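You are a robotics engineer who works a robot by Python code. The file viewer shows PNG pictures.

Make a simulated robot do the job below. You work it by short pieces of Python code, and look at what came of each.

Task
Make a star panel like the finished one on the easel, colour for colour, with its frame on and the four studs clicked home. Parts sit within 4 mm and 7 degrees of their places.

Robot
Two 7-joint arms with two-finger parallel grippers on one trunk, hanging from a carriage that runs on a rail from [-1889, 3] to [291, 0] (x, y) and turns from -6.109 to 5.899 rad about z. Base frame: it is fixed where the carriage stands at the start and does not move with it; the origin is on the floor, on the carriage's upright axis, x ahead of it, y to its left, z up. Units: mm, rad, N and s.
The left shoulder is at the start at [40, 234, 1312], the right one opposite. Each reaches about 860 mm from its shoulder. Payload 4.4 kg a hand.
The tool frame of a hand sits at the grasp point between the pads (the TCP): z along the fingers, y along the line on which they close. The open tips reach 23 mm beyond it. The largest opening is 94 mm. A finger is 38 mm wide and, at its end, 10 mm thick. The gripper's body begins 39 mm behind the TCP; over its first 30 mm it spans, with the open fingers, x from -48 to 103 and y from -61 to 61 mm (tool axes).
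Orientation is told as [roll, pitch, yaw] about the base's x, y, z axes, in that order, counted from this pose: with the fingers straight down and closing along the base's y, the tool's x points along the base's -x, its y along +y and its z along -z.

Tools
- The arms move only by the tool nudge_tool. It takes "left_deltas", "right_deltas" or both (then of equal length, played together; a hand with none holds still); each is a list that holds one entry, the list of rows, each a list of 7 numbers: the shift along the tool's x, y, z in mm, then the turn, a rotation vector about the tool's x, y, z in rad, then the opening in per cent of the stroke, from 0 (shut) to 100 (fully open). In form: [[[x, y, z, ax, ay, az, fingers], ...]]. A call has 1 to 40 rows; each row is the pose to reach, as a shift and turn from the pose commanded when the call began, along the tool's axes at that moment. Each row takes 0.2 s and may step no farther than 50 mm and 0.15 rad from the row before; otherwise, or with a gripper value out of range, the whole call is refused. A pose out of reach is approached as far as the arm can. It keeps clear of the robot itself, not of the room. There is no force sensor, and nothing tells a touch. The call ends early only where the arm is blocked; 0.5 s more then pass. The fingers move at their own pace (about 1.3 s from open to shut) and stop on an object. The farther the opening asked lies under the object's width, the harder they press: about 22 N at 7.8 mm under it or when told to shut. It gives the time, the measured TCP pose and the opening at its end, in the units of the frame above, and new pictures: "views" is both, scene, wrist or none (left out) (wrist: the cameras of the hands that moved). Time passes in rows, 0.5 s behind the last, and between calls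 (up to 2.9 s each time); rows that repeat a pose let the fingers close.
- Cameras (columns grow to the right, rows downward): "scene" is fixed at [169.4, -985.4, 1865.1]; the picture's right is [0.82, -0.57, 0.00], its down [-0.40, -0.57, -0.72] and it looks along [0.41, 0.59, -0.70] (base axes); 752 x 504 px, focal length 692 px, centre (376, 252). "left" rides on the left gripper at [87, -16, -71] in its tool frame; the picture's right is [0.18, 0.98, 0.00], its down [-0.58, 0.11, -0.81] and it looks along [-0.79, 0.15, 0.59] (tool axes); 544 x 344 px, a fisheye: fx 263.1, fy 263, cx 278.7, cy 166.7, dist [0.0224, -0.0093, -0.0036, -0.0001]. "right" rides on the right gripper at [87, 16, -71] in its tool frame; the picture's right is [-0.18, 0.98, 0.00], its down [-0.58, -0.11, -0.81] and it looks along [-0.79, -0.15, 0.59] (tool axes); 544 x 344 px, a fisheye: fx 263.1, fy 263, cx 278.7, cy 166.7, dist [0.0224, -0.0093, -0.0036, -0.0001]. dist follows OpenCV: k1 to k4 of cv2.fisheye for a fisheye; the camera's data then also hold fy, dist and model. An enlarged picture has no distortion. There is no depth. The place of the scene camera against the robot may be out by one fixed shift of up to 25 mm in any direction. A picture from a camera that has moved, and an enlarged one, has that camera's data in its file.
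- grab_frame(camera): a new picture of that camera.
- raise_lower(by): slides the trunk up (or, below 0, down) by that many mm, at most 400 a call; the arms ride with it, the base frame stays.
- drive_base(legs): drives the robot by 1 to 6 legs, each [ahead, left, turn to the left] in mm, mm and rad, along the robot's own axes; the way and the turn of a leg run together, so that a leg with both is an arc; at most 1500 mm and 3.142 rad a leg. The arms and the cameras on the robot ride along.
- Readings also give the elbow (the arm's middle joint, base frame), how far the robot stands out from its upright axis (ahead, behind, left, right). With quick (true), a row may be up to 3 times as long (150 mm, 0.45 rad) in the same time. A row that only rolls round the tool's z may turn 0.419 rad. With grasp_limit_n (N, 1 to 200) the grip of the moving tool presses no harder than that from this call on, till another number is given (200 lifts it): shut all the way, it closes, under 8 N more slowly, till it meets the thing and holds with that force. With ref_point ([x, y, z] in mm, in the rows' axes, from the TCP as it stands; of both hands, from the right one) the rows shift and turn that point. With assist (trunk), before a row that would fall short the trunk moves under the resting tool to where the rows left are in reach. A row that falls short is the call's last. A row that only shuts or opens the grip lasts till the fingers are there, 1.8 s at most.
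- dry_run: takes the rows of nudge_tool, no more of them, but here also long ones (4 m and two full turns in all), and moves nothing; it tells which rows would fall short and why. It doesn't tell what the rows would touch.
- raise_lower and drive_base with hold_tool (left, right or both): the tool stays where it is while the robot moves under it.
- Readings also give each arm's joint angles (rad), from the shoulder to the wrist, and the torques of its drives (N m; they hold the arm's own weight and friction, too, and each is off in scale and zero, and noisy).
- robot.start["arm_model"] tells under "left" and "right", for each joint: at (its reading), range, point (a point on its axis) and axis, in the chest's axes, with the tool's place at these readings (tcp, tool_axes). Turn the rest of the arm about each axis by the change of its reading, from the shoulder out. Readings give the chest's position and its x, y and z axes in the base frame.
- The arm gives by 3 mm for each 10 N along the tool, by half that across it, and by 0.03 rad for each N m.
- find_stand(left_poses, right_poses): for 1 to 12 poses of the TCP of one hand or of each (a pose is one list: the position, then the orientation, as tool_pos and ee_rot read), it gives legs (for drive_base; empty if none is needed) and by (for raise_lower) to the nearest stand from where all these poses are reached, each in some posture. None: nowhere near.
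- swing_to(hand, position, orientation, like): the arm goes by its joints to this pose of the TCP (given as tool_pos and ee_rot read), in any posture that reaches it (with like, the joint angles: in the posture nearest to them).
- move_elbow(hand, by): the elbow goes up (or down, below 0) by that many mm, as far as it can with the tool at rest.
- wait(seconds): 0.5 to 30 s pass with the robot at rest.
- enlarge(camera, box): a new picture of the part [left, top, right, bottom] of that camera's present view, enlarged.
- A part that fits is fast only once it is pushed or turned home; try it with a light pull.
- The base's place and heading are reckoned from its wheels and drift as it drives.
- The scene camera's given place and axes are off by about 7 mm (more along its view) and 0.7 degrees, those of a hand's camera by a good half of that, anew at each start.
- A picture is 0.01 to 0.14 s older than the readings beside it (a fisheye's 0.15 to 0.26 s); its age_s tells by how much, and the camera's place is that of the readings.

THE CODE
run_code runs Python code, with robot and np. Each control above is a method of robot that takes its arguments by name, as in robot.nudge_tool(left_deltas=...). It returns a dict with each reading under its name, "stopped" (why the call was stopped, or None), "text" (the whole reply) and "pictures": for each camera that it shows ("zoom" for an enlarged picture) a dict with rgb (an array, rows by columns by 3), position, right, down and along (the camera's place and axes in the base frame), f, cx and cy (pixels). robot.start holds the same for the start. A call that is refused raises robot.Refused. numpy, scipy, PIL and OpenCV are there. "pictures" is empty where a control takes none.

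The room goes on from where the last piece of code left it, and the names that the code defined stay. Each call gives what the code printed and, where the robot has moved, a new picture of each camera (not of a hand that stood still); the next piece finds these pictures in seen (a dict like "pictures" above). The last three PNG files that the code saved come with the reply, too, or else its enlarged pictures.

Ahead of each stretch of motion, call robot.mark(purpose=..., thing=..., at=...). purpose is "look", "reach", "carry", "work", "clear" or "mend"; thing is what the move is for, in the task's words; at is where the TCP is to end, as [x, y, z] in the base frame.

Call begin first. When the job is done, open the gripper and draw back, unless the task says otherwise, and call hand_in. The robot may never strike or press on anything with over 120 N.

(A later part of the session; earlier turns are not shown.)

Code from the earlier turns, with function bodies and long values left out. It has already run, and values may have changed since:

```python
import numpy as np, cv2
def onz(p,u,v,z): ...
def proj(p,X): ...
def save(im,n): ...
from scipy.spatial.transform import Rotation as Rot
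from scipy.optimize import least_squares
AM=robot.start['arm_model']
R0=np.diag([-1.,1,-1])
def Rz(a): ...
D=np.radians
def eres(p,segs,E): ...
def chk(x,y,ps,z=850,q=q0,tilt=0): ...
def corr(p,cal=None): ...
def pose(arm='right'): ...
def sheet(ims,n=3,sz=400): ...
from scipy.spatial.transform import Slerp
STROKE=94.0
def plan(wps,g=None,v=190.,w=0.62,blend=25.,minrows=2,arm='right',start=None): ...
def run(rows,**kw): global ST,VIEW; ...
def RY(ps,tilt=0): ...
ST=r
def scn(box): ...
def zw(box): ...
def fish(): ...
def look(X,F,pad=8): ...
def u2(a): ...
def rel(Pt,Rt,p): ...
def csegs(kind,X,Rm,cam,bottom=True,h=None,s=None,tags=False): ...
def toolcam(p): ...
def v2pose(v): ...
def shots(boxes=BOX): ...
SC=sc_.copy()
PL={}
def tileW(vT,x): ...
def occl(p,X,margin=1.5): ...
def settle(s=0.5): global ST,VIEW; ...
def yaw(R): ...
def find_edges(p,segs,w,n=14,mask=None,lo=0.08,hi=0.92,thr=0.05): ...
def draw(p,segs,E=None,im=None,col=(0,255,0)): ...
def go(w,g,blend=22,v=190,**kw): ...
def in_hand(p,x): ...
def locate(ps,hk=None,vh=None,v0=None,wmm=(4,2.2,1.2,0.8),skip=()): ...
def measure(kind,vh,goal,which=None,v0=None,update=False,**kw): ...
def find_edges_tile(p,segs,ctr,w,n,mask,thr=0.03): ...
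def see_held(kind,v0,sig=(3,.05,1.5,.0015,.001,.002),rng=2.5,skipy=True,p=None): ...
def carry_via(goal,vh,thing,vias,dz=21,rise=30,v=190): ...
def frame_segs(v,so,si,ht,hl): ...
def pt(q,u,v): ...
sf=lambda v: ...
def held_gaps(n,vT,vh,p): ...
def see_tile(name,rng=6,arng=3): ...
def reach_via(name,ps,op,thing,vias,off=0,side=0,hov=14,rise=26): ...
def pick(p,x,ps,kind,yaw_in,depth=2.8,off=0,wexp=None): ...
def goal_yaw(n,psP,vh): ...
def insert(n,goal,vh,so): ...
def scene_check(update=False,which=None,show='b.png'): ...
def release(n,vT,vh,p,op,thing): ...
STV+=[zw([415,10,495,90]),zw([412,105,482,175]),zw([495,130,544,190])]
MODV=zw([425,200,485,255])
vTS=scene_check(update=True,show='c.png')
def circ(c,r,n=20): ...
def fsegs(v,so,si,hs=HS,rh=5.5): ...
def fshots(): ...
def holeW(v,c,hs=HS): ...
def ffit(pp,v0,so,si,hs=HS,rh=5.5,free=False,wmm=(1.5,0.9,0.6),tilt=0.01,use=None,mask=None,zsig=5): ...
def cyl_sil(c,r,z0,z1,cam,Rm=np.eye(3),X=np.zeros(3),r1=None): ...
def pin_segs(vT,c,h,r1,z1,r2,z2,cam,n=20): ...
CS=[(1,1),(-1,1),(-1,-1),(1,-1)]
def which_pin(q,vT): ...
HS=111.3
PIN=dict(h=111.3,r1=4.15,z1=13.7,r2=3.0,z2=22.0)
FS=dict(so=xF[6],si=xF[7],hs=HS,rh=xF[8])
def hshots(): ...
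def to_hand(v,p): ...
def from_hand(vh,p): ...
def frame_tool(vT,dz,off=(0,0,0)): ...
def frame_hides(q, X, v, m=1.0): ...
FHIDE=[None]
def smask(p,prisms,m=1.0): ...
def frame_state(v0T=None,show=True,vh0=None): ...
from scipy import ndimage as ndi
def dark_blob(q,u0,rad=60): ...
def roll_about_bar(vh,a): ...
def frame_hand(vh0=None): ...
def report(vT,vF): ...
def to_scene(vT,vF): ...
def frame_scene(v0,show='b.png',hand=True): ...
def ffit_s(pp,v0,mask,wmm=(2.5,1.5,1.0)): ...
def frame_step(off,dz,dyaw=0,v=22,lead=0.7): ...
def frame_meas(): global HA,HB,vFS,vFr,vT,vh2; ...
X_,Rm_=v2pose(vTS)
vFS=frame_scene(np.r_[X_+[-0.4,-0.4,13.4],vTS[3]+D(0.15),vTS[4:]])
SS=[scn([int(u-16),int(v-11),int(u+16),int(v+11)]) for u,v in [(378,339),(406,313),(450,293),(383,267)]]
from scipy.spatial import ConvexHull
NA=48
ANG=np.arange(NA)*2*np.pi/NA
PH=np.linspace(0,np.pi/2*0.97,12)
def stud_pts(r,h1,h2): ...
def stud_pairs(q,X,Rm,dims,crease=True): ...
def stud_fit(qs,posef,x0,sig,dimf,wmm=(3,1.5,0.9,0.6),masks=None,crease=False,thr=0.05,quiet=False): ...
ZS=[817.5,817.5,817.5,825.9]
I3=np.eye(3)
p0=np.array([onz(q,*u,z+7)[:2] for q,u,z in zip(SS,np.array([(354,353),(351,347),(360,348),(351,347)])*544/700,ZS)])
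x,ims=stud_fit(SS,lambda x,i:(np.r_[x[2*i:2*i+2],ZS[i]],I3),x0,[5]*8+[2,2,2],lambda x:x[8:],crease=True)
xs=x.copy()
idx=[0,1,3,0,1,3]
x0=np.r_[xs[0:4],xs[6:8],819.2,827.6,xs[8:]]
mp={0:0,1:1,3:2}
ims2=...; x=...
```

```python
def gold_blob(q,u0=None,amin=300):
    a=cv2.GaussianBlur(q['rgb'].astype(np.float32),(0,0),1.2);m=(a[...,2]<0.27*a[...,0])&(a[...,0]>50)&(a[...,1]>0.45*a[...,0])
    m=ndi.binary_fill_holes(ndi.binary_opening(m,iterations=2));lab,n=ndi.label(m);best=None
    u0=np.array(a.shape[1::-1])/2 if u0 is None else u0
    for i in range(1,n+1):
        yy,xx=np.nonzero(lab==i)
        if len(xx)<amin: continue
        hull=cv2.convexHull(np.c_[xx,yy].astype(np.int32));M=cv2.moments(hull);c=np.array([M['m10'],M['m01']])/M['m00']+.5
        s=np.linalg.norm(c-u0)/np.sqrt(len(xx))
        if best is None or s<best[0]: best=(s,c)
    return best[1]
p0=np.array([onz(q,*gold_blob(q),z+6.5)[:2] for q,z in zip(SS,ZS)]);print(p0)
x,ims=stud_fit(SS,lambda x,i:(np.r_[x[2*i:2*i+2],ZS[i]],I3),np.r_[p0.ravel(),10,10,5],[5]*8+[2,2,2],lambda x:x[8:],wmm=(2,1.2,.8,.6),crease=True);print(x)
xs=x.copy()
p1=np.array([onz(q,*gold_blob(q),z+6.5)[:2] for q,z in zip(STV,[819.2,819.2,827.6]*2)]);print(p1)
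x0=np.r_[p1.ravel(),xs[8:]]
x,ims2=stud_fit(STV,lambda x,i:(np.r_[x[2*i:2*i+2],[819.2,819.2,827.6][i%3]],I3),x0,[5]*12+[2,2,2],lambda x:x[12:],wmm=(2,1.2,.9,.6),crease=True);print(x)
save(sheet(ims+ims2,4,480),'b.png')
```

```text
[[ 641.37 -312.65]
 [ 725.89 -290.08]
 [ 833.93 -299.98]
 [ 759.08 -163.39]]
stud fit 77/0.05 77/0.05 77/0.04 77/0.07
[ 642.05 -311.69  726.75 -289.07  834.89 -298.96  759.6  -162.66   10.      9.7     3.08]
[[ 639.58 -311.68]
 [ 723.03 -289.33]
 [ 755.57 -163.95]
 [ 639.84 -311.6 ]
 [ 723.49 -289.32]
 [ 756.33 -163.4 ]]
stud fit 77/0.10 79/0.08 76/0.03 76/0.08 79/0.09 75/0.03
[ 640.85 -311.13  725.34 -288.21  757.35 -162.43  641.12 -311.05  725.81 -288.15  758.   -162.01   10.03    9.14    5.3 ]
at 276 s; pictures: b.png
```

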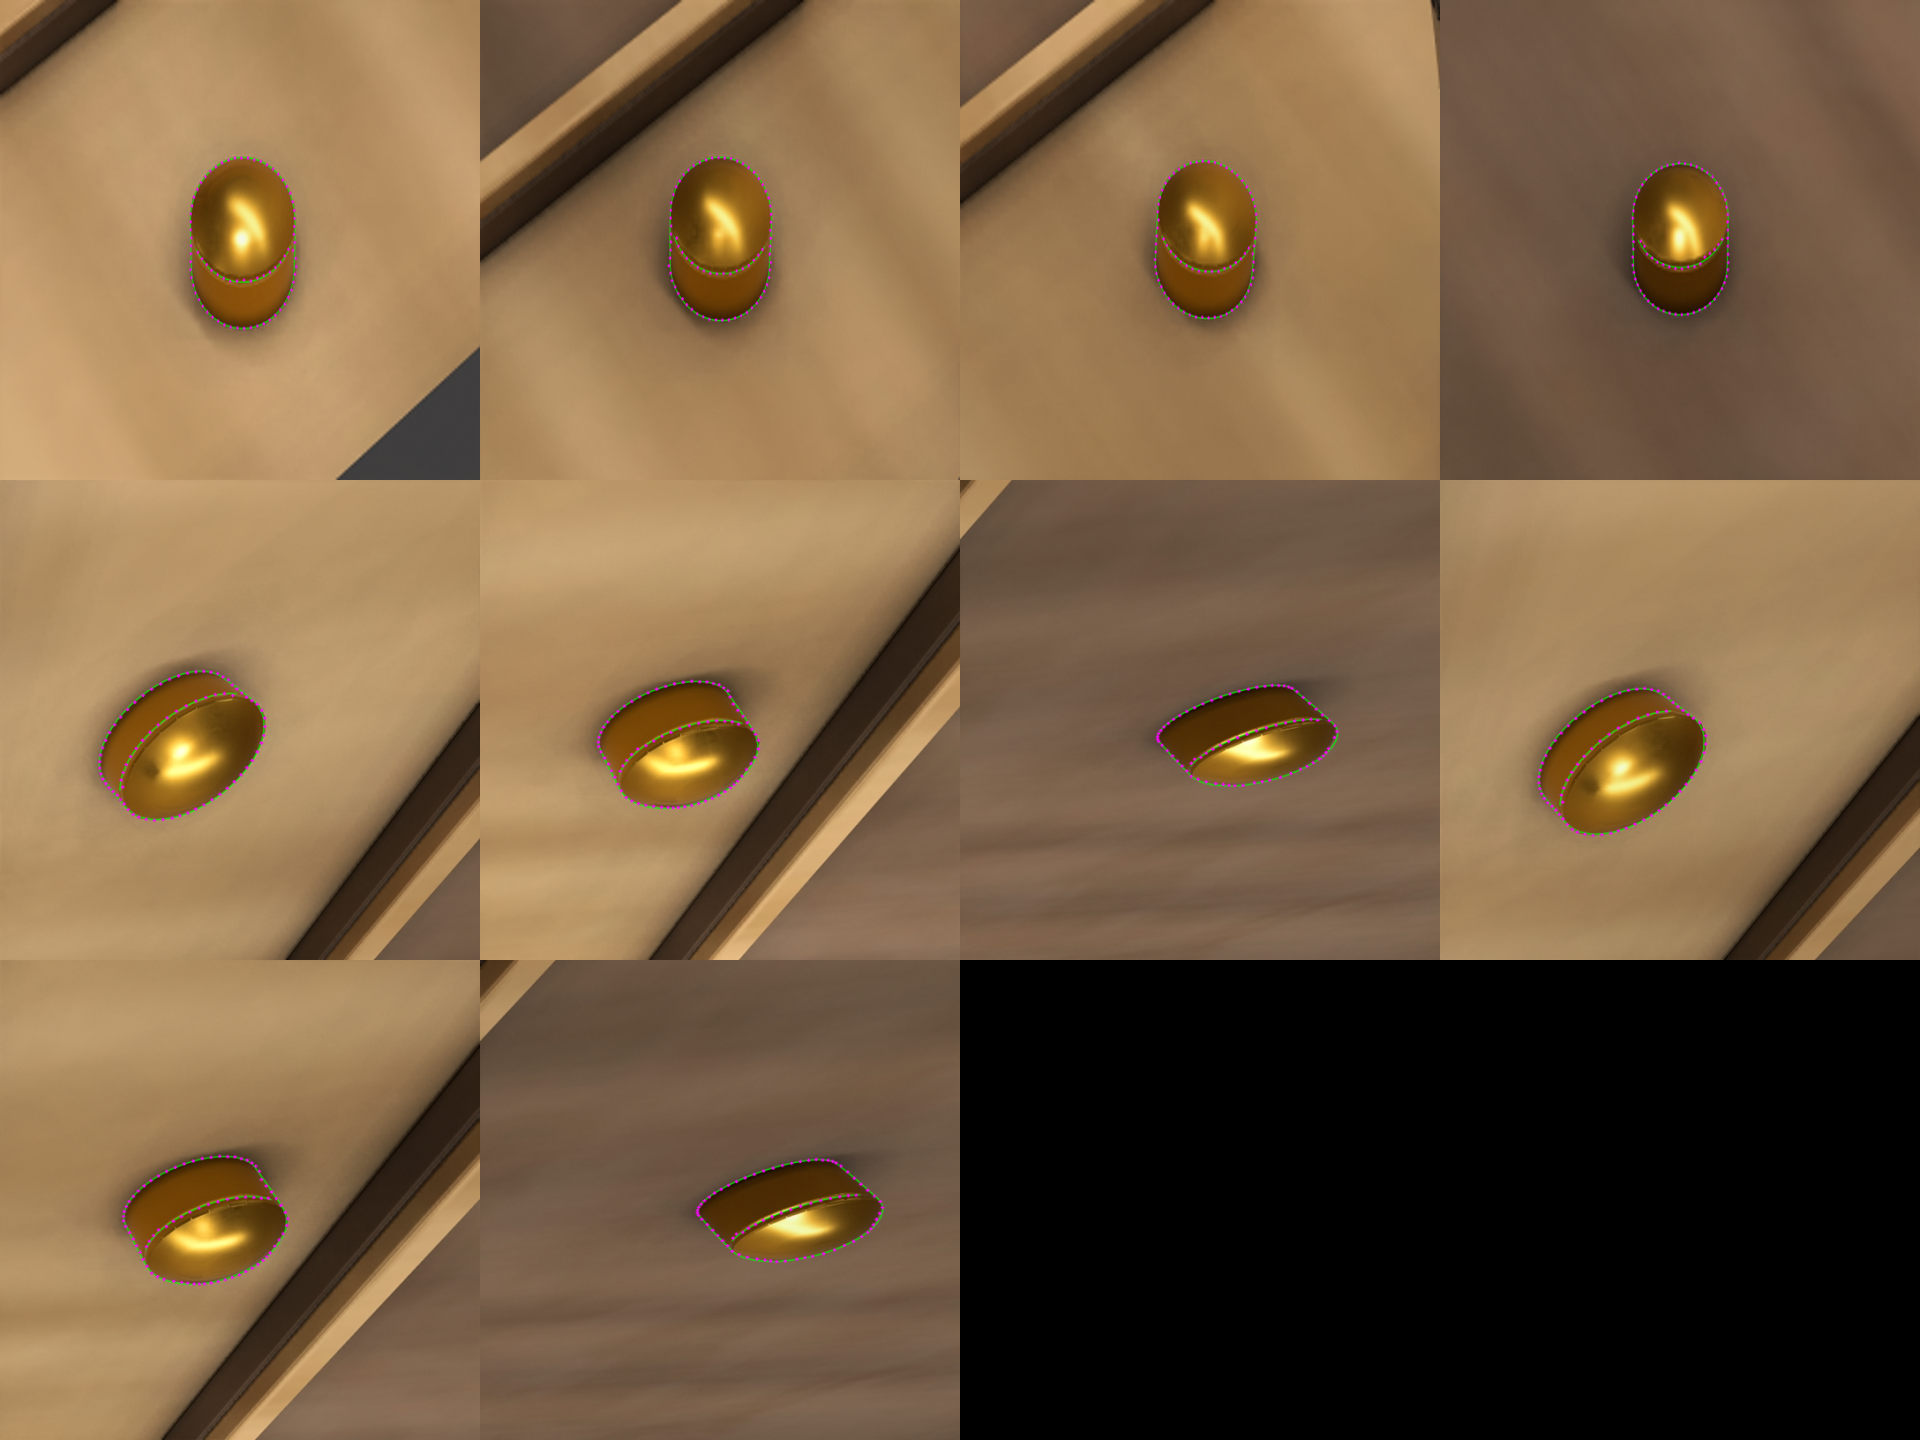

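```python
def stud_pts(r,h1,h2):
    rb=r-0.35;Rs=(rb*rb+h2*h2)/(2*h2);am=np.arcsin(min(1,rb/Rs))
    prof=[(r-0.15,0.0),(r,0.5*h1),(r,h1)]+[(Rs*np.sin(f),h1+0.5+h2-Rs*(1-np.cos(f))) for f in np.linspace(am,0.03,11)]
    return np.array([[rr*np.cos(a),rr*np.sin(a),z] for rr,z in prof for a in ANG])
xa,ims=stud_fit(SS,lambda x,i:(np.r_[x[2*i:2*i+2],ZS[i]],I3),np.r_[xs[:8],10,9.6,4.5],[5]*8+[2,2,2],lambda x:x[8:],wmm=(1.2,.8,.6),crease=True);print(xa)
xb,ims2=stud_fit(STV,lambda x,i:(np.r_[x[2*i:2*i+2],[819.2,819.2,827.6][i%3]],I3),np.r_[x[:12],10,9.6,4.5],[5]*12+[2,2,2],lambda x:x[12:],wmm=(1.2,.9,.6),crease=True);print(xb)
q=STV[1];print('rim bottom',[onz(q,*(np.array(u)*544/480),819.2).round(1) for u in [(172,478),(330,268),(478,70)]])
print(AM['right']['range'])
vT=np.array([660.5,-494.,845.3,D(2.0),D(-0.06),D(0.03)])
def pinW(vT,c,z=0): X,Rm=v2pose(vT);return X+Rm@np.array([c[0]*HS,c[1]*HS,z])
qn=ST['right_joint angles']
for c in CS:
    w=pinW(vT,c);print(c,w,[chk(w[0],w[1],ps_,z,q=qn) for ps_ in(0,90) for z in(885,915)])
for s in [(641,-311),(725.5,-288),(833.5,-298),(758,-162)]:
    print(s,[chk(*s,ps_,z,q=qn) for ps_ in(0,90) for z in(847,915)])
```

```text
stud fit 77/0.05 77/0.07 79/0.05 77/0.08
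[ 642.06 -311.69  726.76 -289.07  834.91 -298.95  759.67 -162.58   10.03    9.88    4.56]
stud fit 79/0.06 71/0.06 79/0.09 78/0.07 73/0.06 79/0.08
[ 640.88 -311.09  725.31 -288.21  757.33 -162.46  641.19 -310.96  725.77 -288.16  757.97 -162.05   10.02   10.      4.44]
rim bottom [array([ 805.3, -260. ,  819.2]), array([ 735.7, -260.1,  819.2]), array([ 693.3, -260.2,  819.2])]
[[-1.15192, 2.96706], [-0.40143, 2.56563], [-2.56563, 2.56563], [0.03491, 2.51327], [-2.86234, 2.86234], [-2.00713, 2.00713], [-3.00197, 3.00197]]
(1, 1) [ 767.85 -378.88  845.12] ['0.51(1) el[ 615. -518. 1300.]', '0.22(1) el[ 716. -416. 1398.]', 'X2 el[ 749. -375. 1374.]', '0.11(1) el[ 746. -369. 1403.]']
(-1, 1) [ 545.38 -386.65  845.25] ['0.22(4) el[ 585. -533. 1337.]', '0.15(4) el[ 576. -534. 1368.]', '0.22(4) el[ 597. -527. 1338.]', '0.15(4) el[ 597. -523. 1370.]']
(-1, -1) [ 553.15 -609.12  845.48] ['0.78(2) el[ 599. -524. 1359.]', '0.71(2) el[ 601. -517. 1387.]', '0.73(3) el[ 575. -534. 1365.]', '0.68(2) el[ 563. -534. 1395.]']
(1, -1) [ 775.62 -601.35  845.35] ['0.31(1) el[ 640. -502. 1327.]', '0.36(1) el[ 658. -485. 1359.]', '0.81(1) el[ 610. -521. 1317.]', '0.76(1) el[ 622. -512. 1351.]']
(641, -311) ['0.36(4) el[ 593. -525. 1252.]', '0.19(4) el[ 605. -524. 1323.]', 'X164 el[ 697. -452. 1336.]', '0.19(4) el[ 615. -518. 1329.]']
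(725.5, -288) ['X154 el[ 739. -394. 1365.]', '0.16(1) el[ 675. -474. 1342.]', 'X153 el[ 743. -387. 1367.]', '0.16(1) el[ 682. -466. 1348.]']
(833.5, -298) ['X178 el[ 779. -287. 1402.]', 'X23 el[ 782. -269. 1407.]', 'X174 el[ 777. -295. 1399.]', 'X8 el[ 779. -287. 1402.]']
(758, -162) ['X212 el[ 782. -264. 1408.]', 'X65 el[ 777. -296. 1399.]', 'X211 el[ 783. -261. 1408.]', 'X63 el[ 777. -293. 1400.]']
at 276 s; pictures: none, as the robot has not moved
```

```python
SD=(10.02,10.0,4.5);TIP=24.2
SP={'s1':np.array([641.,-311.,819.2]),'s2':np.array([725.5,-288.2,819.2]),'s3':np.array([833.6,-298.1,819.2]),'s4':np.array([757.8,-162.2,827.6])}
def goW(pts,ps,g,v=190,blend=22,R1=None):
    P,R=pose();y0=yaw(R);pts=[np.array(q,float) for q in pts];s=np.cumsum(np.linalg.norm(np.diff(np.array([P]+pts)[:,:2],axis=0),axis=1));s/=max(s[-1],1e-6)
    sl=Slerp([0,1],Rot.from_matrix([R,RY(ps) if R1 is None else R1]))
    go([(q,sl(min(1,f_)).as_matrix()) for q,f_ in zip(pts,s)],g=g,v=v,blend=blend);settle()
def see_stud(n,zs=0.7):
    X=SP[n];F=fish();p=look(X+np.array([[a*20,b*20,c] for a in(-1,1) for b in(-1,1) for c in(0,15)]),F)
    X0=np.r_[onz(p,*gold_blob(p,proj(p,(X+[0,0,7])[None])[0]),X[2]+7)[:2],X[2]]
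    x,ims=stud_fit([p],lambda x,i:(x,I3),X0,[3,3,zs],lambda x:SD,wmm=(2,1.2,.8,.5),masks=[lambda X,u:occl(p,X,0.3)[0]],crease=False)
    print(n,'seen',x,'d',x-X);return p,x,ims[0]
def reach_stud(n,ps,vias,op=30,rise=28,side=0):
    X=SP[n]+np.r_[side*u2(ps+np.pi/2),0];P,R=pose();robot.mark(purpose="reach",thing="stud",at=[float(X[0]),float(X[1]),float(X[2]+TIP+3.5)])
    e=X[:2]-np.array(vias[-1][:2]);e/=np.linalg.norm(e);ze=X[2]+15+TIP+11;w0=ST['right_gripper_width']
    goW([P+[0,0,rise]]+vias+[np.r_[X[:2]-8*e,ze+18],np.r_[X[:2],ze]],ps,[(0,w0),(0.25,op)] if abs(op-w0)>3 else w0)
reach_stud('s1',0.,[[646,-365,908]])
p,x,im=see_stud('s1');save(im,'a.png')
vFS=frame_scene(vFS,hand=False);HB=report(vTS,vFS)
```

```text
rows 12 stopped None tcp [643.0, -310.8, 869.2] rot [-0.11 -0.17 -0.06] w 29.4 q [-0.328, 1.524, -0.733, 2.199, 0.724, -0.824, 1.431] chest z 1313.8
settled 279.0 [642.4, -310.2, 868.8] [-0.11 -0.17 -0.06] 29.4 [-0.328, 1.524, -0.735, 2.199, 0.721, -0.822, 1.433]
stud fit 60/0.07
s1 seen [ 642.13 -312.13  817.73] d [ 1.13 -1.13 -1.47]
scene frame [ 660.56 -496.24  858.53] [ 2.16 -0.13 -0.04] 0:88/-0.01 3:37/0.01 4:68/-0.01 7:36/-0.01 h0:20/0.03 1:67/-0.01 5:59/-0.02 h1:20/0.06 2:43/-0.00 6:31/-0.01 h2:18/0.09 h3:19/0.05
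 hole (1, 1) off [-1.27 -0.06] bottom above rim 2.12
 hole (-1, 1) off [-1.27 -1.16] bottom above rim 1.99
 hole (-1, -1) off [-0.18 -1.15] bottom above rim 2.09
 hole (1, -1) off [-0.18 -0.06] bottom above rim 2.22
at 279 s; pictures: scene, right, a.png, b.png
```

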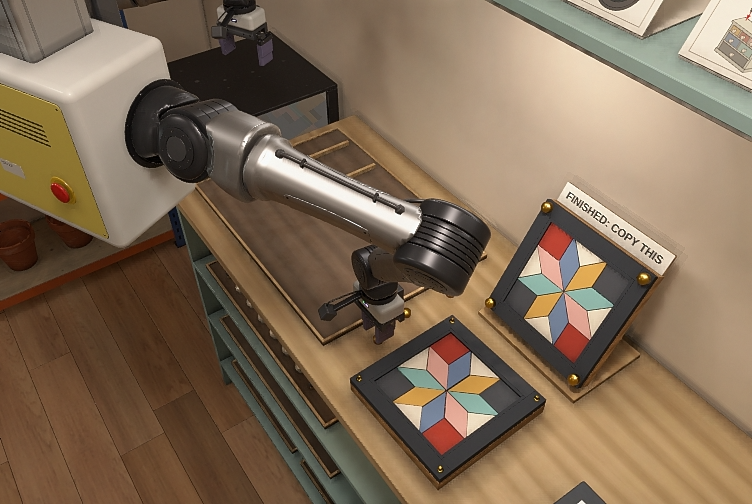

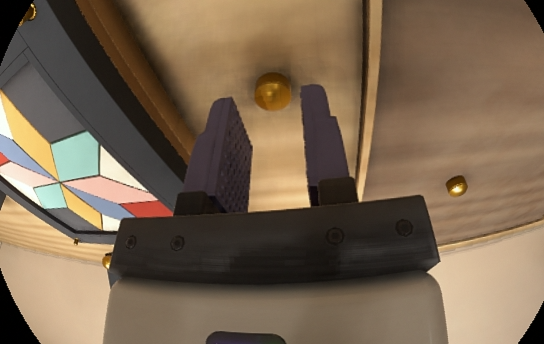

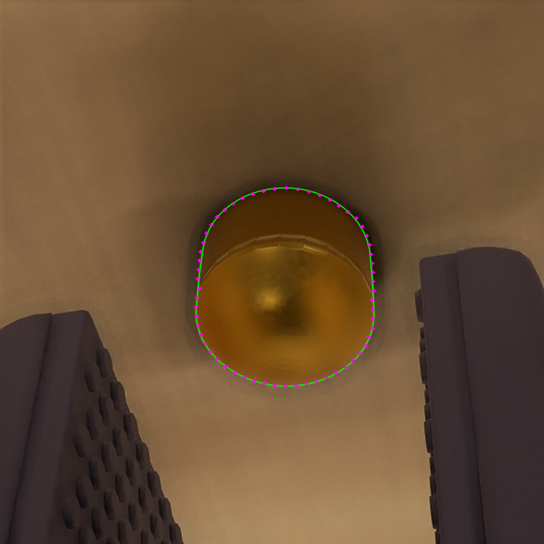

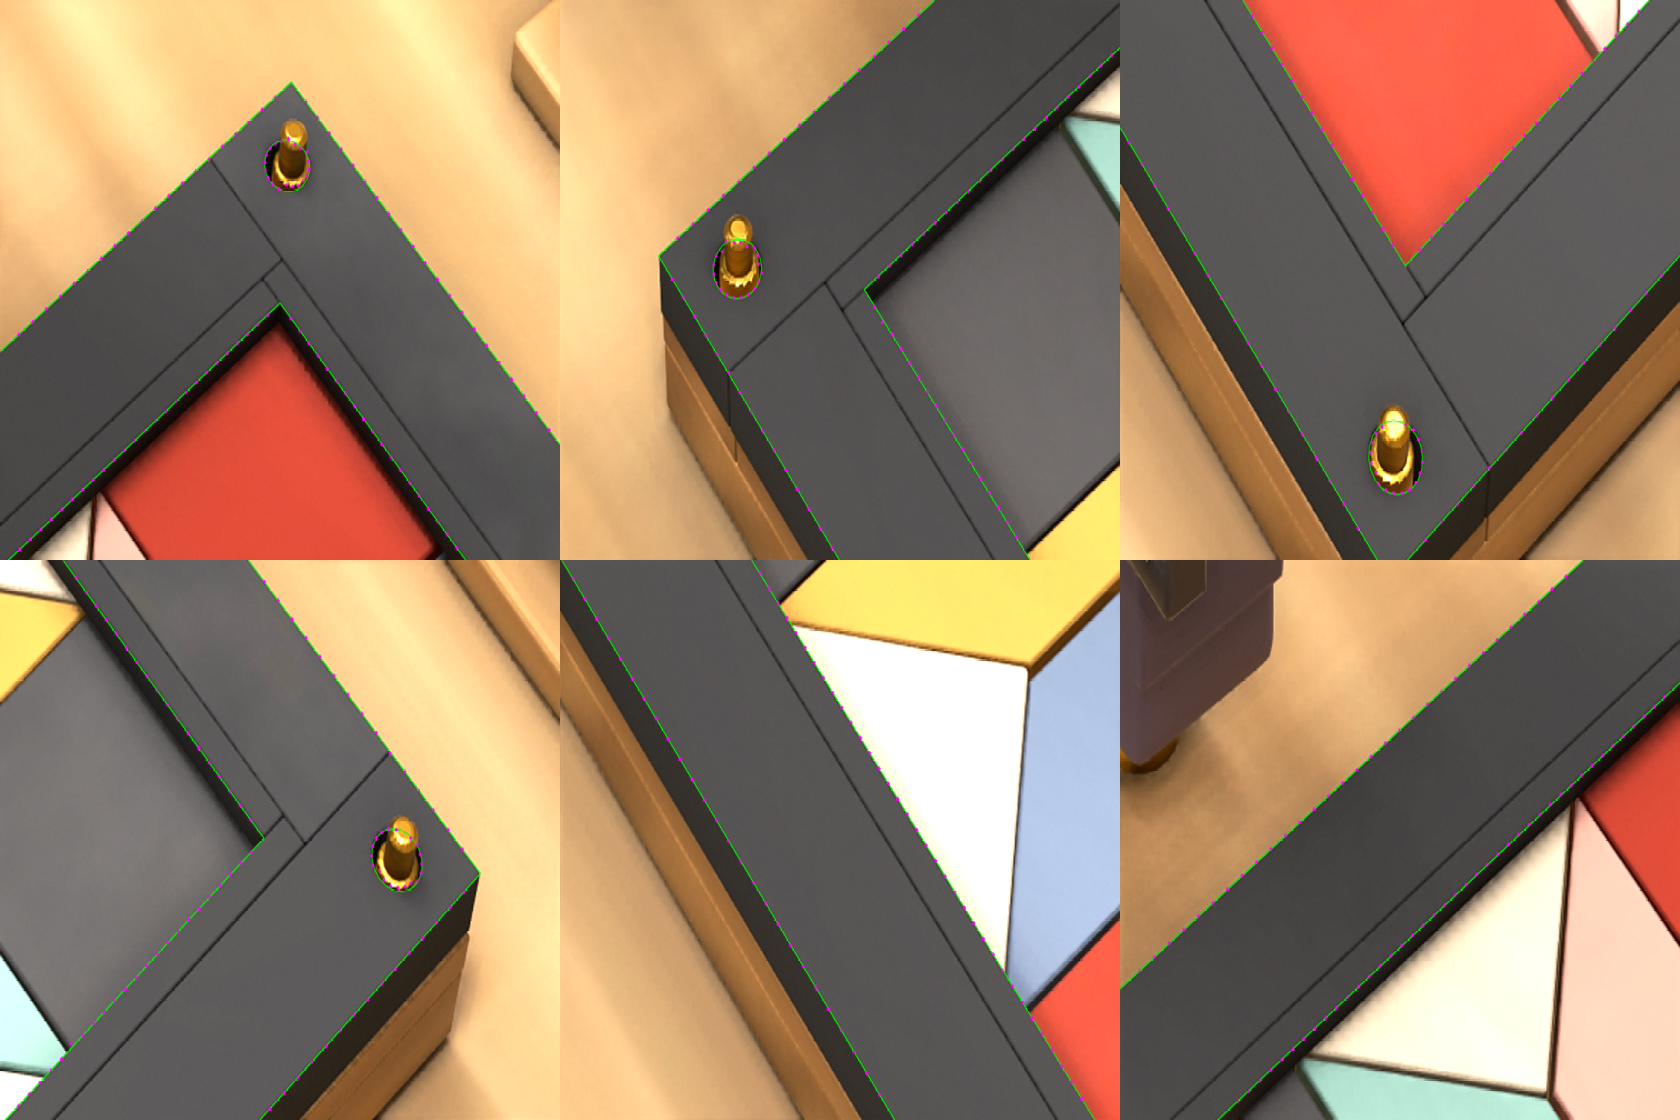

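```python
def grasp_stud(p,x,zb,up=3.5,**kw):
    X=onz(p,*proj(p,(x+[0,0,7])[None])[0],zb+7)-[0,0,7];Pt,Rt=rel(X+[0,0,TIP+up],p['R'],p)
    rows=plan([(Pt,Rt)],g=ST['right_gripper_width'],v=70,minrows=3);rows.append(rows[-1][:6]+[0]);run(rows,**kw);settle()
    assert abs(ST['right_gripper_width']-19)<2.2
def held_stud(h0,sig=(2,.15,1.5)):
    F=toolcam(fish());h0=np.array(h0,float);U=proj(F,h0+np.array([[a*17,b*17,c] for a in(-1,1) for b in(-1,1) for c in(-3,15)]))
    q=toolcam(zw(np.clip(np.r_[U.min(0),U.max(0)],0,[544,344,544,344]).round().astype(int)))
    mk=lambda X,u:abs(X[1])>8.6 or occl(q,X,-0.5)[0]
    x,ims=stud_fit([q],lambda x,i:(x,I3),h0,sig,lambda x:SD,wmm=(2,1.2,.8,.5),masks=[mk]);print('held stud',x);return x,ims[0],q
grasp_stud(p,x,818.7)
hs,im,qh=held_stud([0,0,-27.7]);save(im,'a.png')
print('table-based z',819.2-qh_z if 0 else 819.2-pose()[0][2])
```

```text
rows 5 stopped None tcp [641.4, -310.4, 845.8] rot [-0.11 -0.17 -0.06] w 18.8 q [-0.323, 1.452, -0.74, 2.14, 0.705, -0.833, 1.393] chest z 1313.8
settled 281.5 [641.4, -310.4, 845.8] [-0.11 -0.17 -0.06] 18.8 [-0.323, 1.452, -0.74, 2.14, 0.705, -0.833, 1.393]
stud fit 35/0.06
held stud [  0.42  -0.3  -27.29]
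table-based z -26.59999999999991
at 282 s; pictures: scene, right, a.png
```

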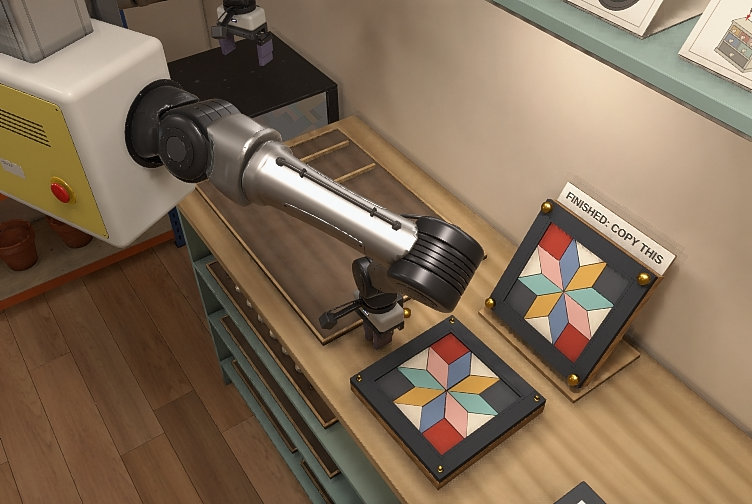

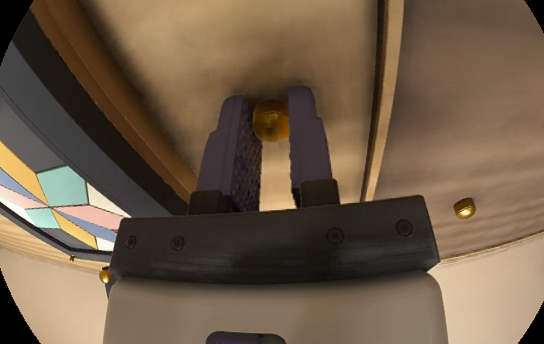

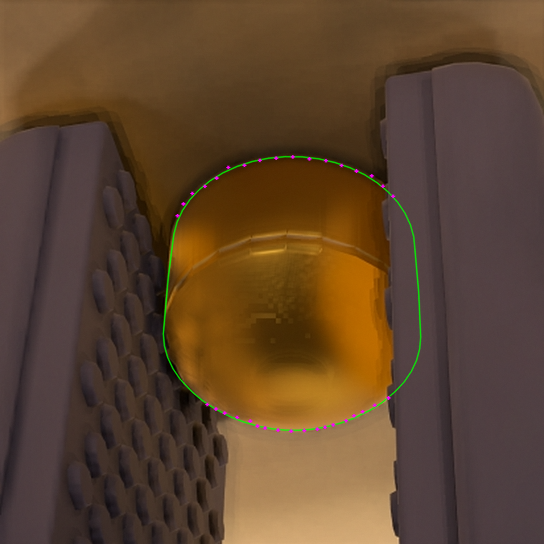

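```python
FT=14.3
def carry_stud(c,ps,vias,hs,rise=34,hov=8):
    X=pinW(vT,c,PIN['z2']+hov);Rt=RY(ps);Pt=X-Rt@R0@hs;P,R=pose();robot.mark(purpose="carry",thing="stud",at=[float(Pt[0]),float(Pt[1]),float(Pt[2]-hov-PIN['z2']+FT)])
    e=Pt[:2]-np.array(vias[-1][:2]);e/=np.linalg.norm(e)
    goW([P+[0,0,rise]]+vias+[np.r_[Pt[:2]-14*e,Pt[2]+7],Pt],ps,0,v=160,blend=18)
c=(-1,1);hs=np.array([0.2,-0.25,-27.0])
carry_stud(c,D(42),[[606,-338,906]],hs)
hs2,im,qh=held_stud(hs);save(im,'a.png')
ps=shots();save(sheet([p['rgb'] for p in ps],3,500),'b.png')
def scene_cam():
    F0=robot.grab_frame(camera='scene')['pictures']['scene'];return corr(dict(F0,pos0=F0['position'],right0=F0['right'],down0=F0['down'],along0=F0['along']),SC)
F0=scene_cam()
def scene_pin(c,h=14):
    u=proj(F0,pinW(vTS,c,22)[None])[0];return scn([int(u[0]-h*1.5),int(u[1]-h),int(u[0]+h*1.5),int(u[1]+h)])
q=scene_pin(c);save(q['rgb'],'c.png')
```

```text
rows 10 stopped None tcp [545.0, -386.1, 905.0] rot [ 0.34  0.11 41.6 ] w 18.8 q [-0.442, 1.799, -1.096, 2.33, 0.049, -0.546, 1.347] chest z 1313.8
settled 284.4 [545.2, -385.9, 905.0] [ 0.34  0.11 41.6 ] 18.8 [-0.44, 1.799, -1.096, 2.33, 0.051, -0.548, 1.347]
stud fit 34/0.03
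held stud [ -0.57  -0.1  -26.44]
at 284 s; pictures: scene, right, a.png, b.png, c.png
```

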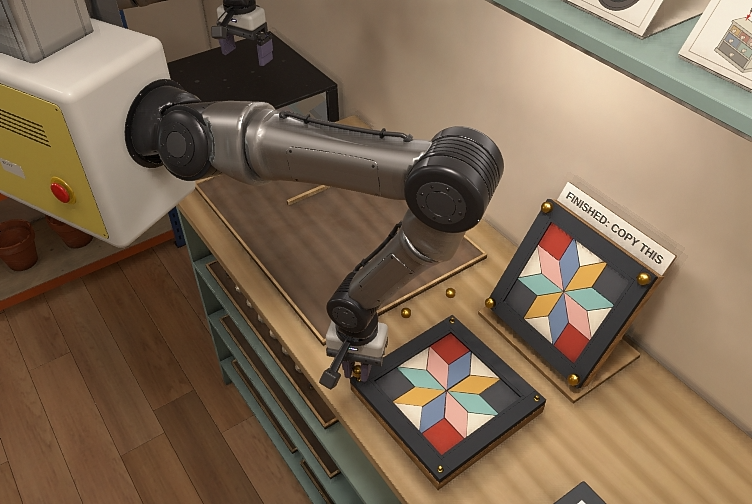

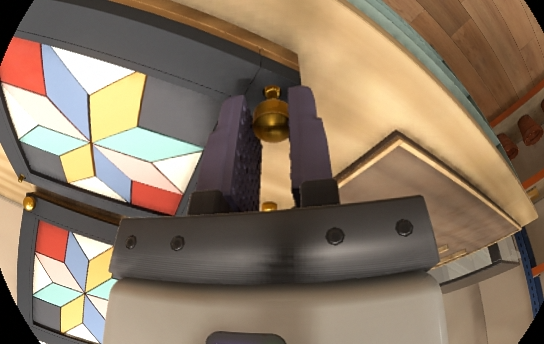

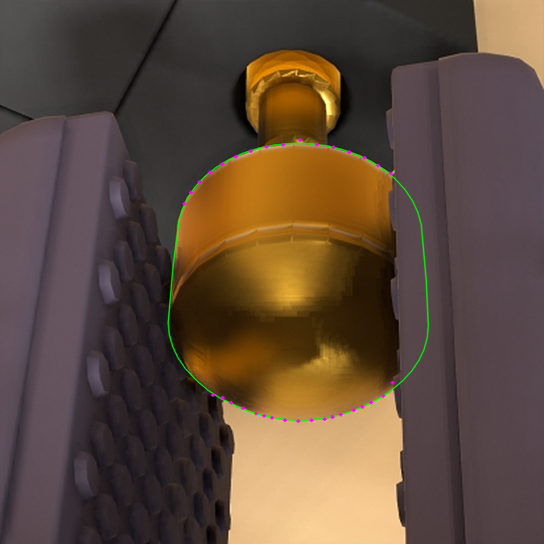

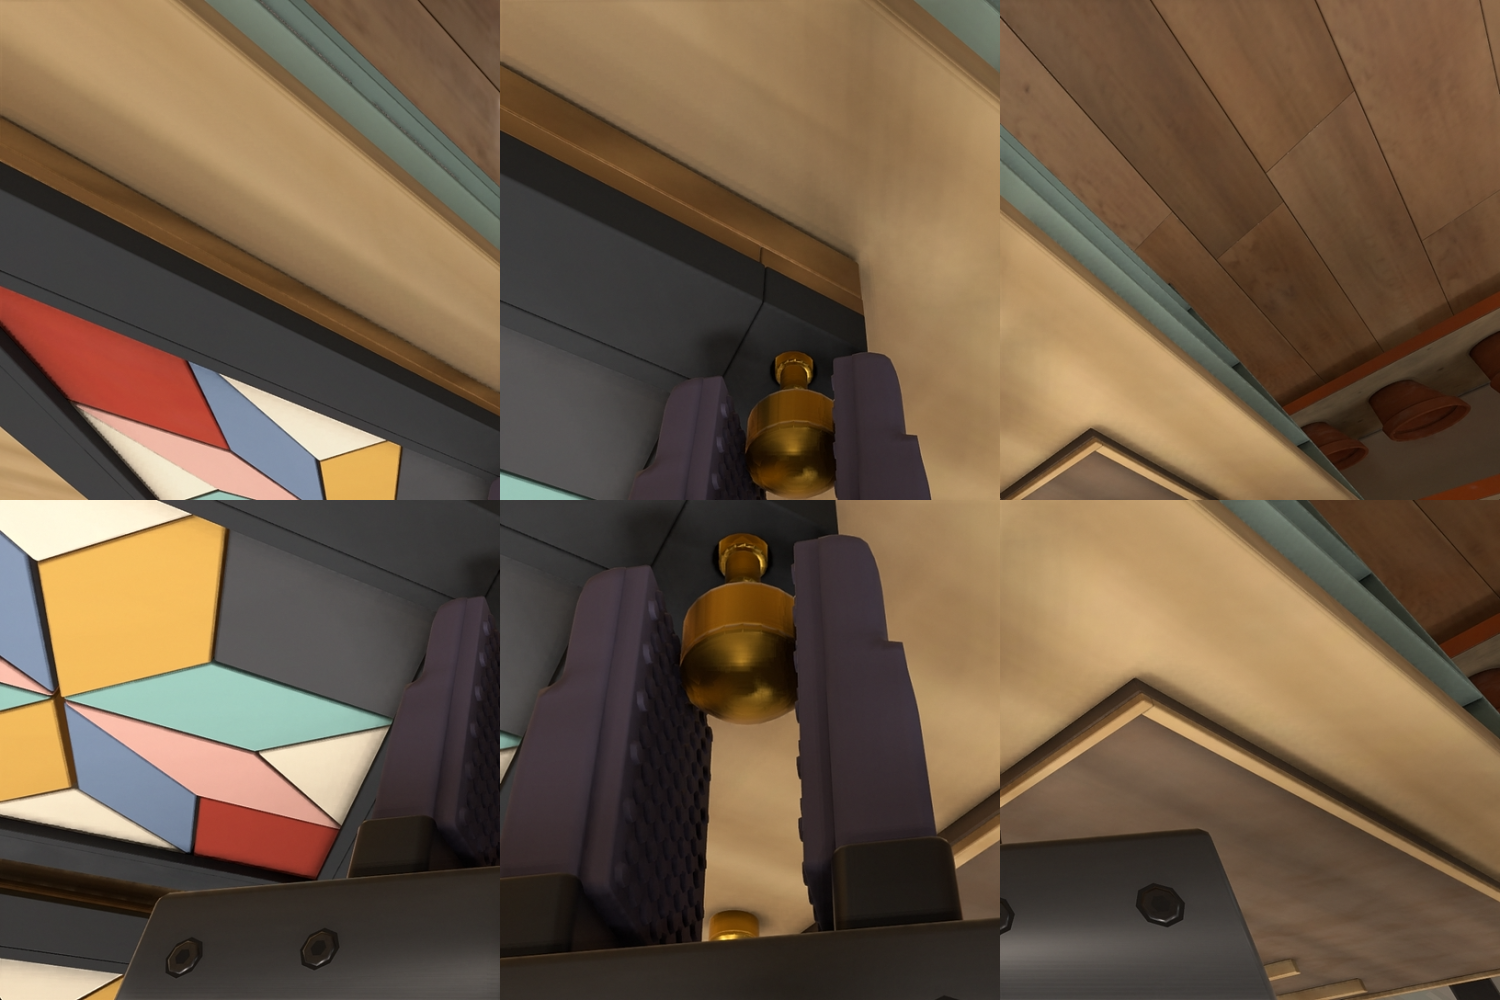

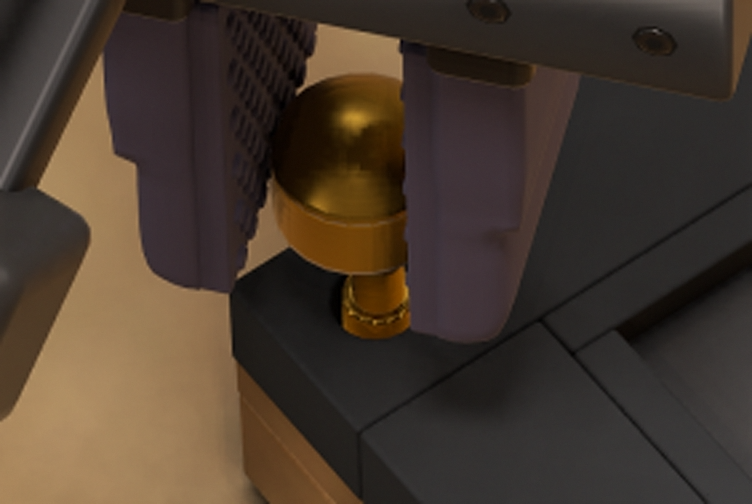

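```python
FOFF=np.array([-0.3,-0.2,D(0.29)])
def frame_of(vT): X,Rm=v2pose(vT);return np.r_[X+Rm@np.r_[FOFF[:2],FT],vT[3]+FOFF[2],vT[4:]]
def tile_boxes(vT,F):
    X,Rm=v2pose(vT);g=np.array([[a,b,8] for a in np.arange(-85,86,8.5) for b in np.arange(-85,86,8.5)])@Rm.T+X
    U=proj(F,g);ok=(U[:,0]>0)&(U[:,0]<544)&(U[:,1]>0)&(U[:,1]<344)&~occl(F,g)&((g-F['position'])@F['along']>5);U=U[ok];bs=[]
    while len(U)>8 and len(bs)<7:
        cand=[(((np.abs(U-u)<[55,45]).all(1)).sum(),tuple(u)) for u in U];n,u=max(cand);u=np.clip(u,[60,50],[484,294])
        bs.append([int(u[0]-60),int(u[1]-50),int(u[0]+60),int(u[1]+50)]);k=(np.abs(U-u)<[58,48]).all(1)
        if k.sum()==0: break
        U=U[~k]
    return bs
def tray_now(v0):
    F=fish();ps=shots(tile_boxes(v0,F));FHIDE[0]=frame_of(v0)
    try:
        v,obs=locate(ps,None,None,v0,wmm=(4,2.2,1.2,0.8))
    finally: FHIDE[0]=None
    ims=[]
    for p in ps:
        i_=p['rgb'].copy();draw(p,fsegs(frame_of(v),FS['so'],FS['si'],HS,5.03)[:8],[e for q,n,E in obs if q is p for e in E],im=i_,col=(255,255,0))
        for n,(k,x) in PL.items(): draw(p,csegs(k,*tileW(v,x),p['position'],False),im=i_)
        ims.append(i_)
    return v,ps[0],sheet(ims,4,450)
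def stud_rel(vT,c,hs,p):
    X,Rm=v2pose(vT);Xs=p['tcp']+p['R']@R0@hs;d=Rm.T@(Xs-X)-np.r_[np.array(c)*HS,FT];print('stud off pin',d[:2],'base above frame %.2f'%d[2],'tilt',np.degrees((Rm.T@p['R']@R0)[:2,2]));return d
def pin_view(vT,c,hs):
    F=fish();q=look(np.r_[pinW(vT,c,12)+np.array([[a*13,b*13,0] for a in(-1,1) for b in(-1,1)]),[F['tcp']+F['R']@R0@(hs+[10,0,14])]],F)
    im=np.clip(q['rgb']*1.25,0,255).astype(np.uint8);S=pin_segs(vT,c,HS,PIN['r1'],PIN['z1'],PIN['r2'],PIN['z2'],q['position']);draw(q,S[2:4]+S[24:],im=im)
    draw(q,fsegs(frame_of(vT),FS['so'],FS['si'],HS,5.03),im=im,col=(255,255,0))
    Xs=q['tcp']+q['R']@R0@hs;Rs=q['R']@R0;Pw=stud_pts(*SD)@Rs.T+Xs;draw(q,[(Pw[a],Pw[b]) for a,b in stud_pairs(q,Xs,Rs,SD)],im=im,col=(0,255,255));return q,im
hs=np.array([-0.5,-0.1,-26.5])
vT,p,im=tray_now(vT);save(im,'b.png');d=stud_rel(vT,c,hs,p)
q,im=pin_view(vT,c,hs);save(cv2.resize(im,None,fx=1.8,fy=1.8,interpolation=cv2.INTER_CUBIC),'a.png')
```

```text
loc [ 661.75 -494.42  845.48] 2.08 rh4:69/0.02 rh3:107/0.01 rh2:84/0.02 rh1:64/0.02 rh0:83/0.03 rh7:48/0.02 rh6:48/0.02 rh5:62/0.04 sq1:49/0.05 sq2:33/0.02 sq0:36/0.04 sq3:31/0.03 tr2:39/0.04 tr0:42/0.02 tr3:30/0.02 tr1:19/0.01
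stud off pin [-1.7  -0.02] base above frame 18.81 tilt [ 0.27 -0.31]
at 284 s; pictures: b.png, a.png
```

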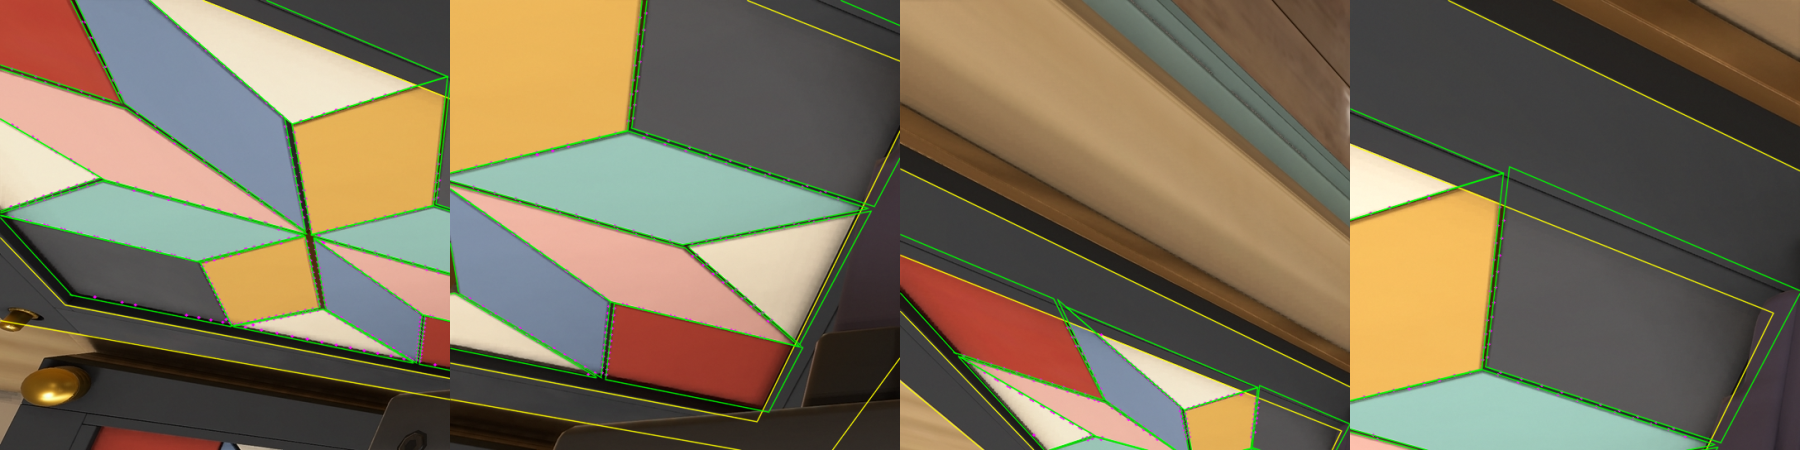

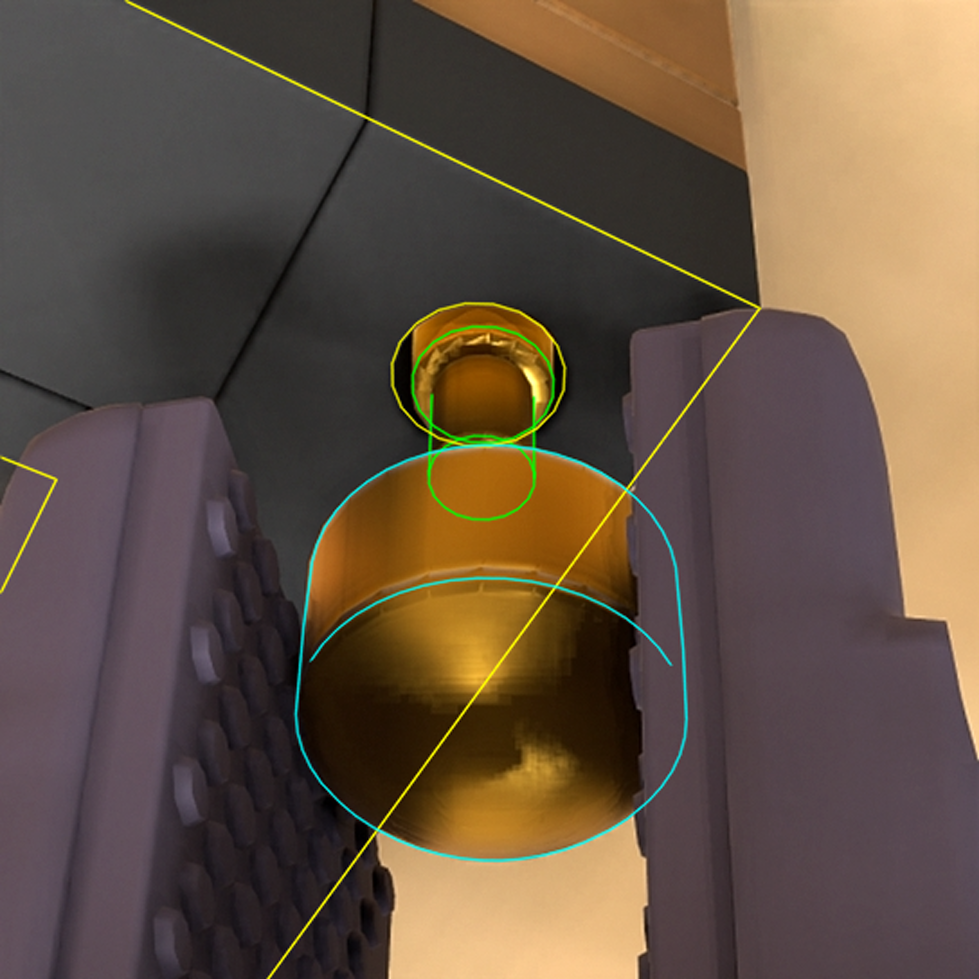

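```python
def stud_step(d,to_z,v=30,gain=1.0,g=0,zmid=None):
    P,R=pose();dw=Rz(vT[3])@np.r_[-gain*d[:2],0];w=[(P+dw+[0,0,to_z-d[2]],R)]
    if zmid is not None: w=[(P+dw+[0,0,zmid-d[2]],R)]+w
    run(plan(w,g=g,v=v,minrows=2,blend=1));settle()
def stud_meas(show=True):
    global vT,p,d
    vT,p,im=tray_now(vT);d=stud_rel(vT,c,hs,p);print('torques',ST['right_joint torques'])
    if show:
        q,im=pin_view(vT,c,hs);qs=scene_pin(c);save(np.concatenate([cv2.resize(im,(756,756),interpolation=cv2.INTER_CUBIC),cv2.resize(qs['rgb'],(1128,756),interpolation=cv2.INTER_CUBIC)],1),'a.png')
stud_step(d,9.6,v=35,zmid=13);stud_meas()
```

```text
rows 4 stopped None tcp [546.3, -387.2, 894.8] rot [ 0.34  0.11 41.6 ] w 18.8 q [-0.45, 1.768, -1.073, 2.306, 0.077, -0.552, 1.314] chest z 1313.8
settled 286.0 [546.3, -387.2, 894.9] [ 0.34  0.11 41.6 ] 18.8 [-0.45, 1.768, -1.073, 2.306, 0.077, -0.552, 1.316]
loc [ 660.87 -495.38  845.45] 2.03 rh4:64/0.02 rh3:95/0.02 rh2:67/0.02 rh1:48/0.02 rh0:44/0.03 rh7:48/0.02 rh6:48/0.02 rh5:62/0.05 sq1:53/0.04 sq2:28/0.02 sq0:20/0.03 sq3:34/0.02 tr2:36/0.04 tr0:30/0.03 tr3:28/0.02 rim:9/0.09 tr1:19/0.01
stud off pin [-0.22  0.73] base above frame 8.51 tilt [ 0.24 -0.28]
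torques [1.31, 15.4, -0.12, 3.33, -0.04, 0.06, 0.11]
at 286 s; pictures: scene, right, a.png
```

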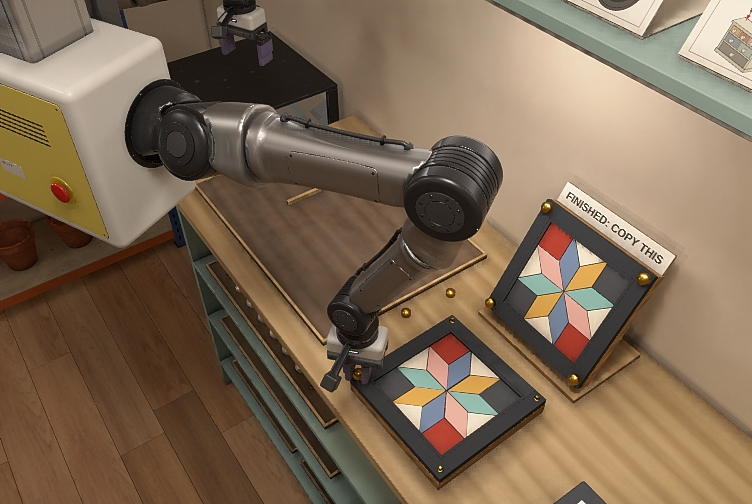

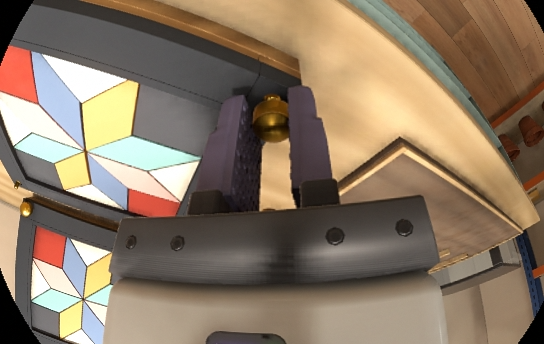

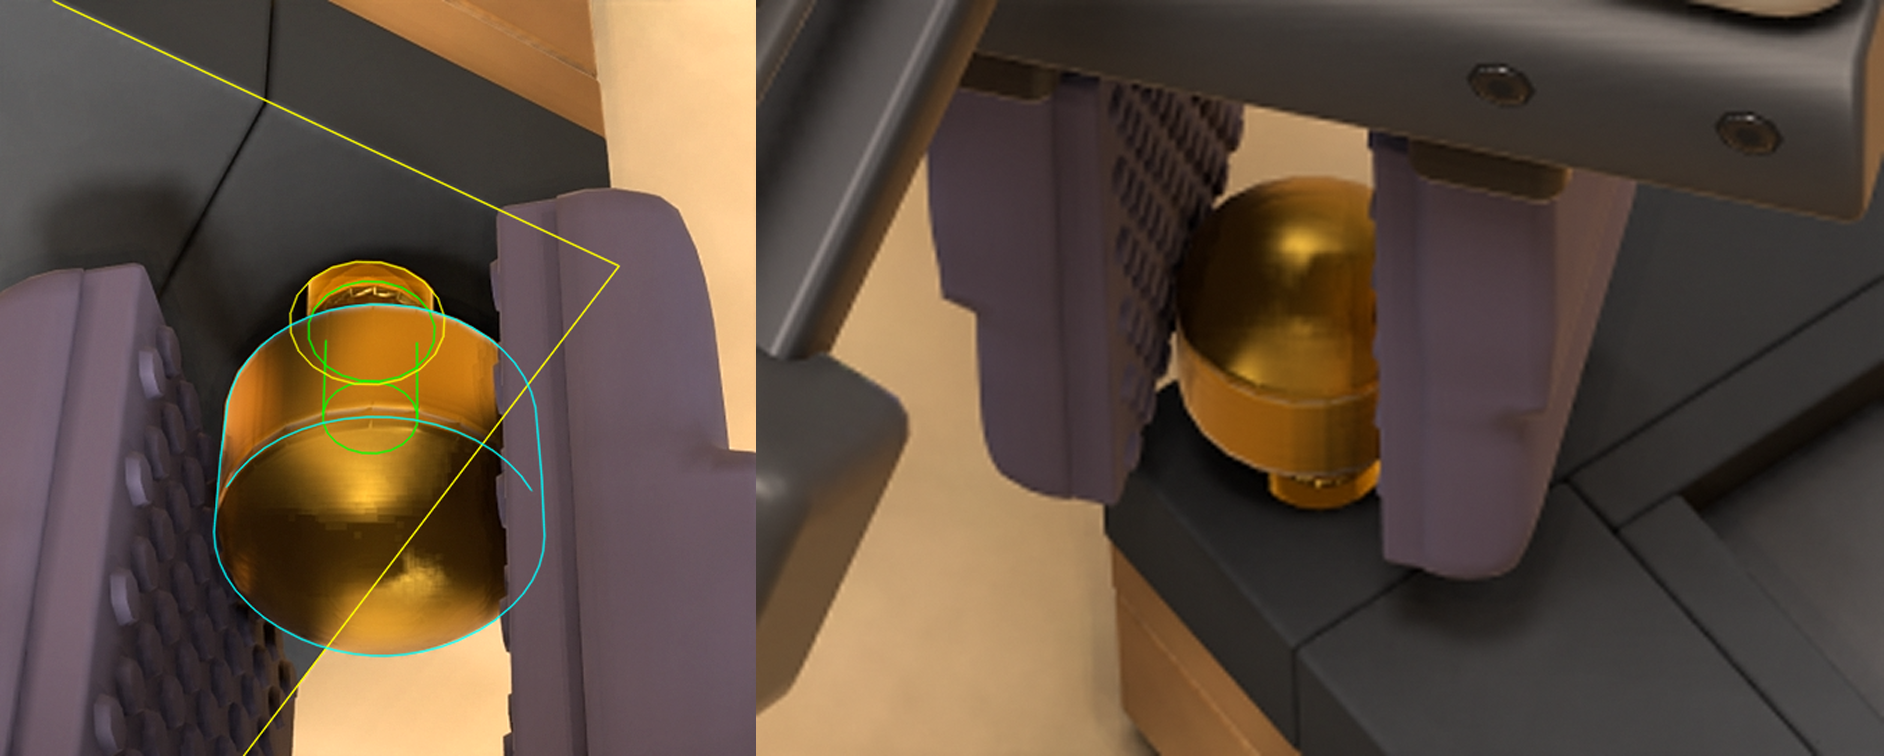

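```python
robot.mark(purpose="work",thing="stud",at=[float(v_) for v_ in np.array(ST['right_tool_pos'])-[0,0,d[2]]])
stud_step(d,0.5,v=18,gain=0.7,zmid=d[2]-0.6);stud_meas();h2,im,_=held_stud(hs)
```

```text
rows 5 stopped None tcp [546.5, -387.7, 885.2] rot [ 0.4   0.06 41.54] w 18.8 q [-0.456, 1.745, -1.065, 2.283, 0.089, -0.552, 1.295] chest z 1313.8
settled 287.9 [546.5, -387.7, 885.2] [ 0.4   0.06 41.54] 18.8 [-0.456, 1.744, -1.065, 2.285, 0.089, -0.553, 1.295]
loc [ 661.67 -495.31  844.58] 2.04 rh4:71/0.04 rh3:90/0.02 rh2:71/0.02 rh1:47/0.02 rh0:44/0.03 rh7:48/0.03 rh6:50/0.03 rh5:65/0.05 sq2:35/0.03 sq3:36/0.03 tr2:39/0.03 tr0:25/0.03 tr3:32/0.02 sq1:47/0.05 sq0:11/0.04 tr1:19/0.01
stud off pin [-0.24 -0.17] base above frame 0.61 tilt [ 0.29 -0.34]
torques [1.19, 15.25, -0.11, 3.24, -0.04, 0.08, 0.11]
stud fit 34/0.04
held stud [ -0.52  -0.13 -26.44]
at 288 s; pictures: scene, right, a.png
```

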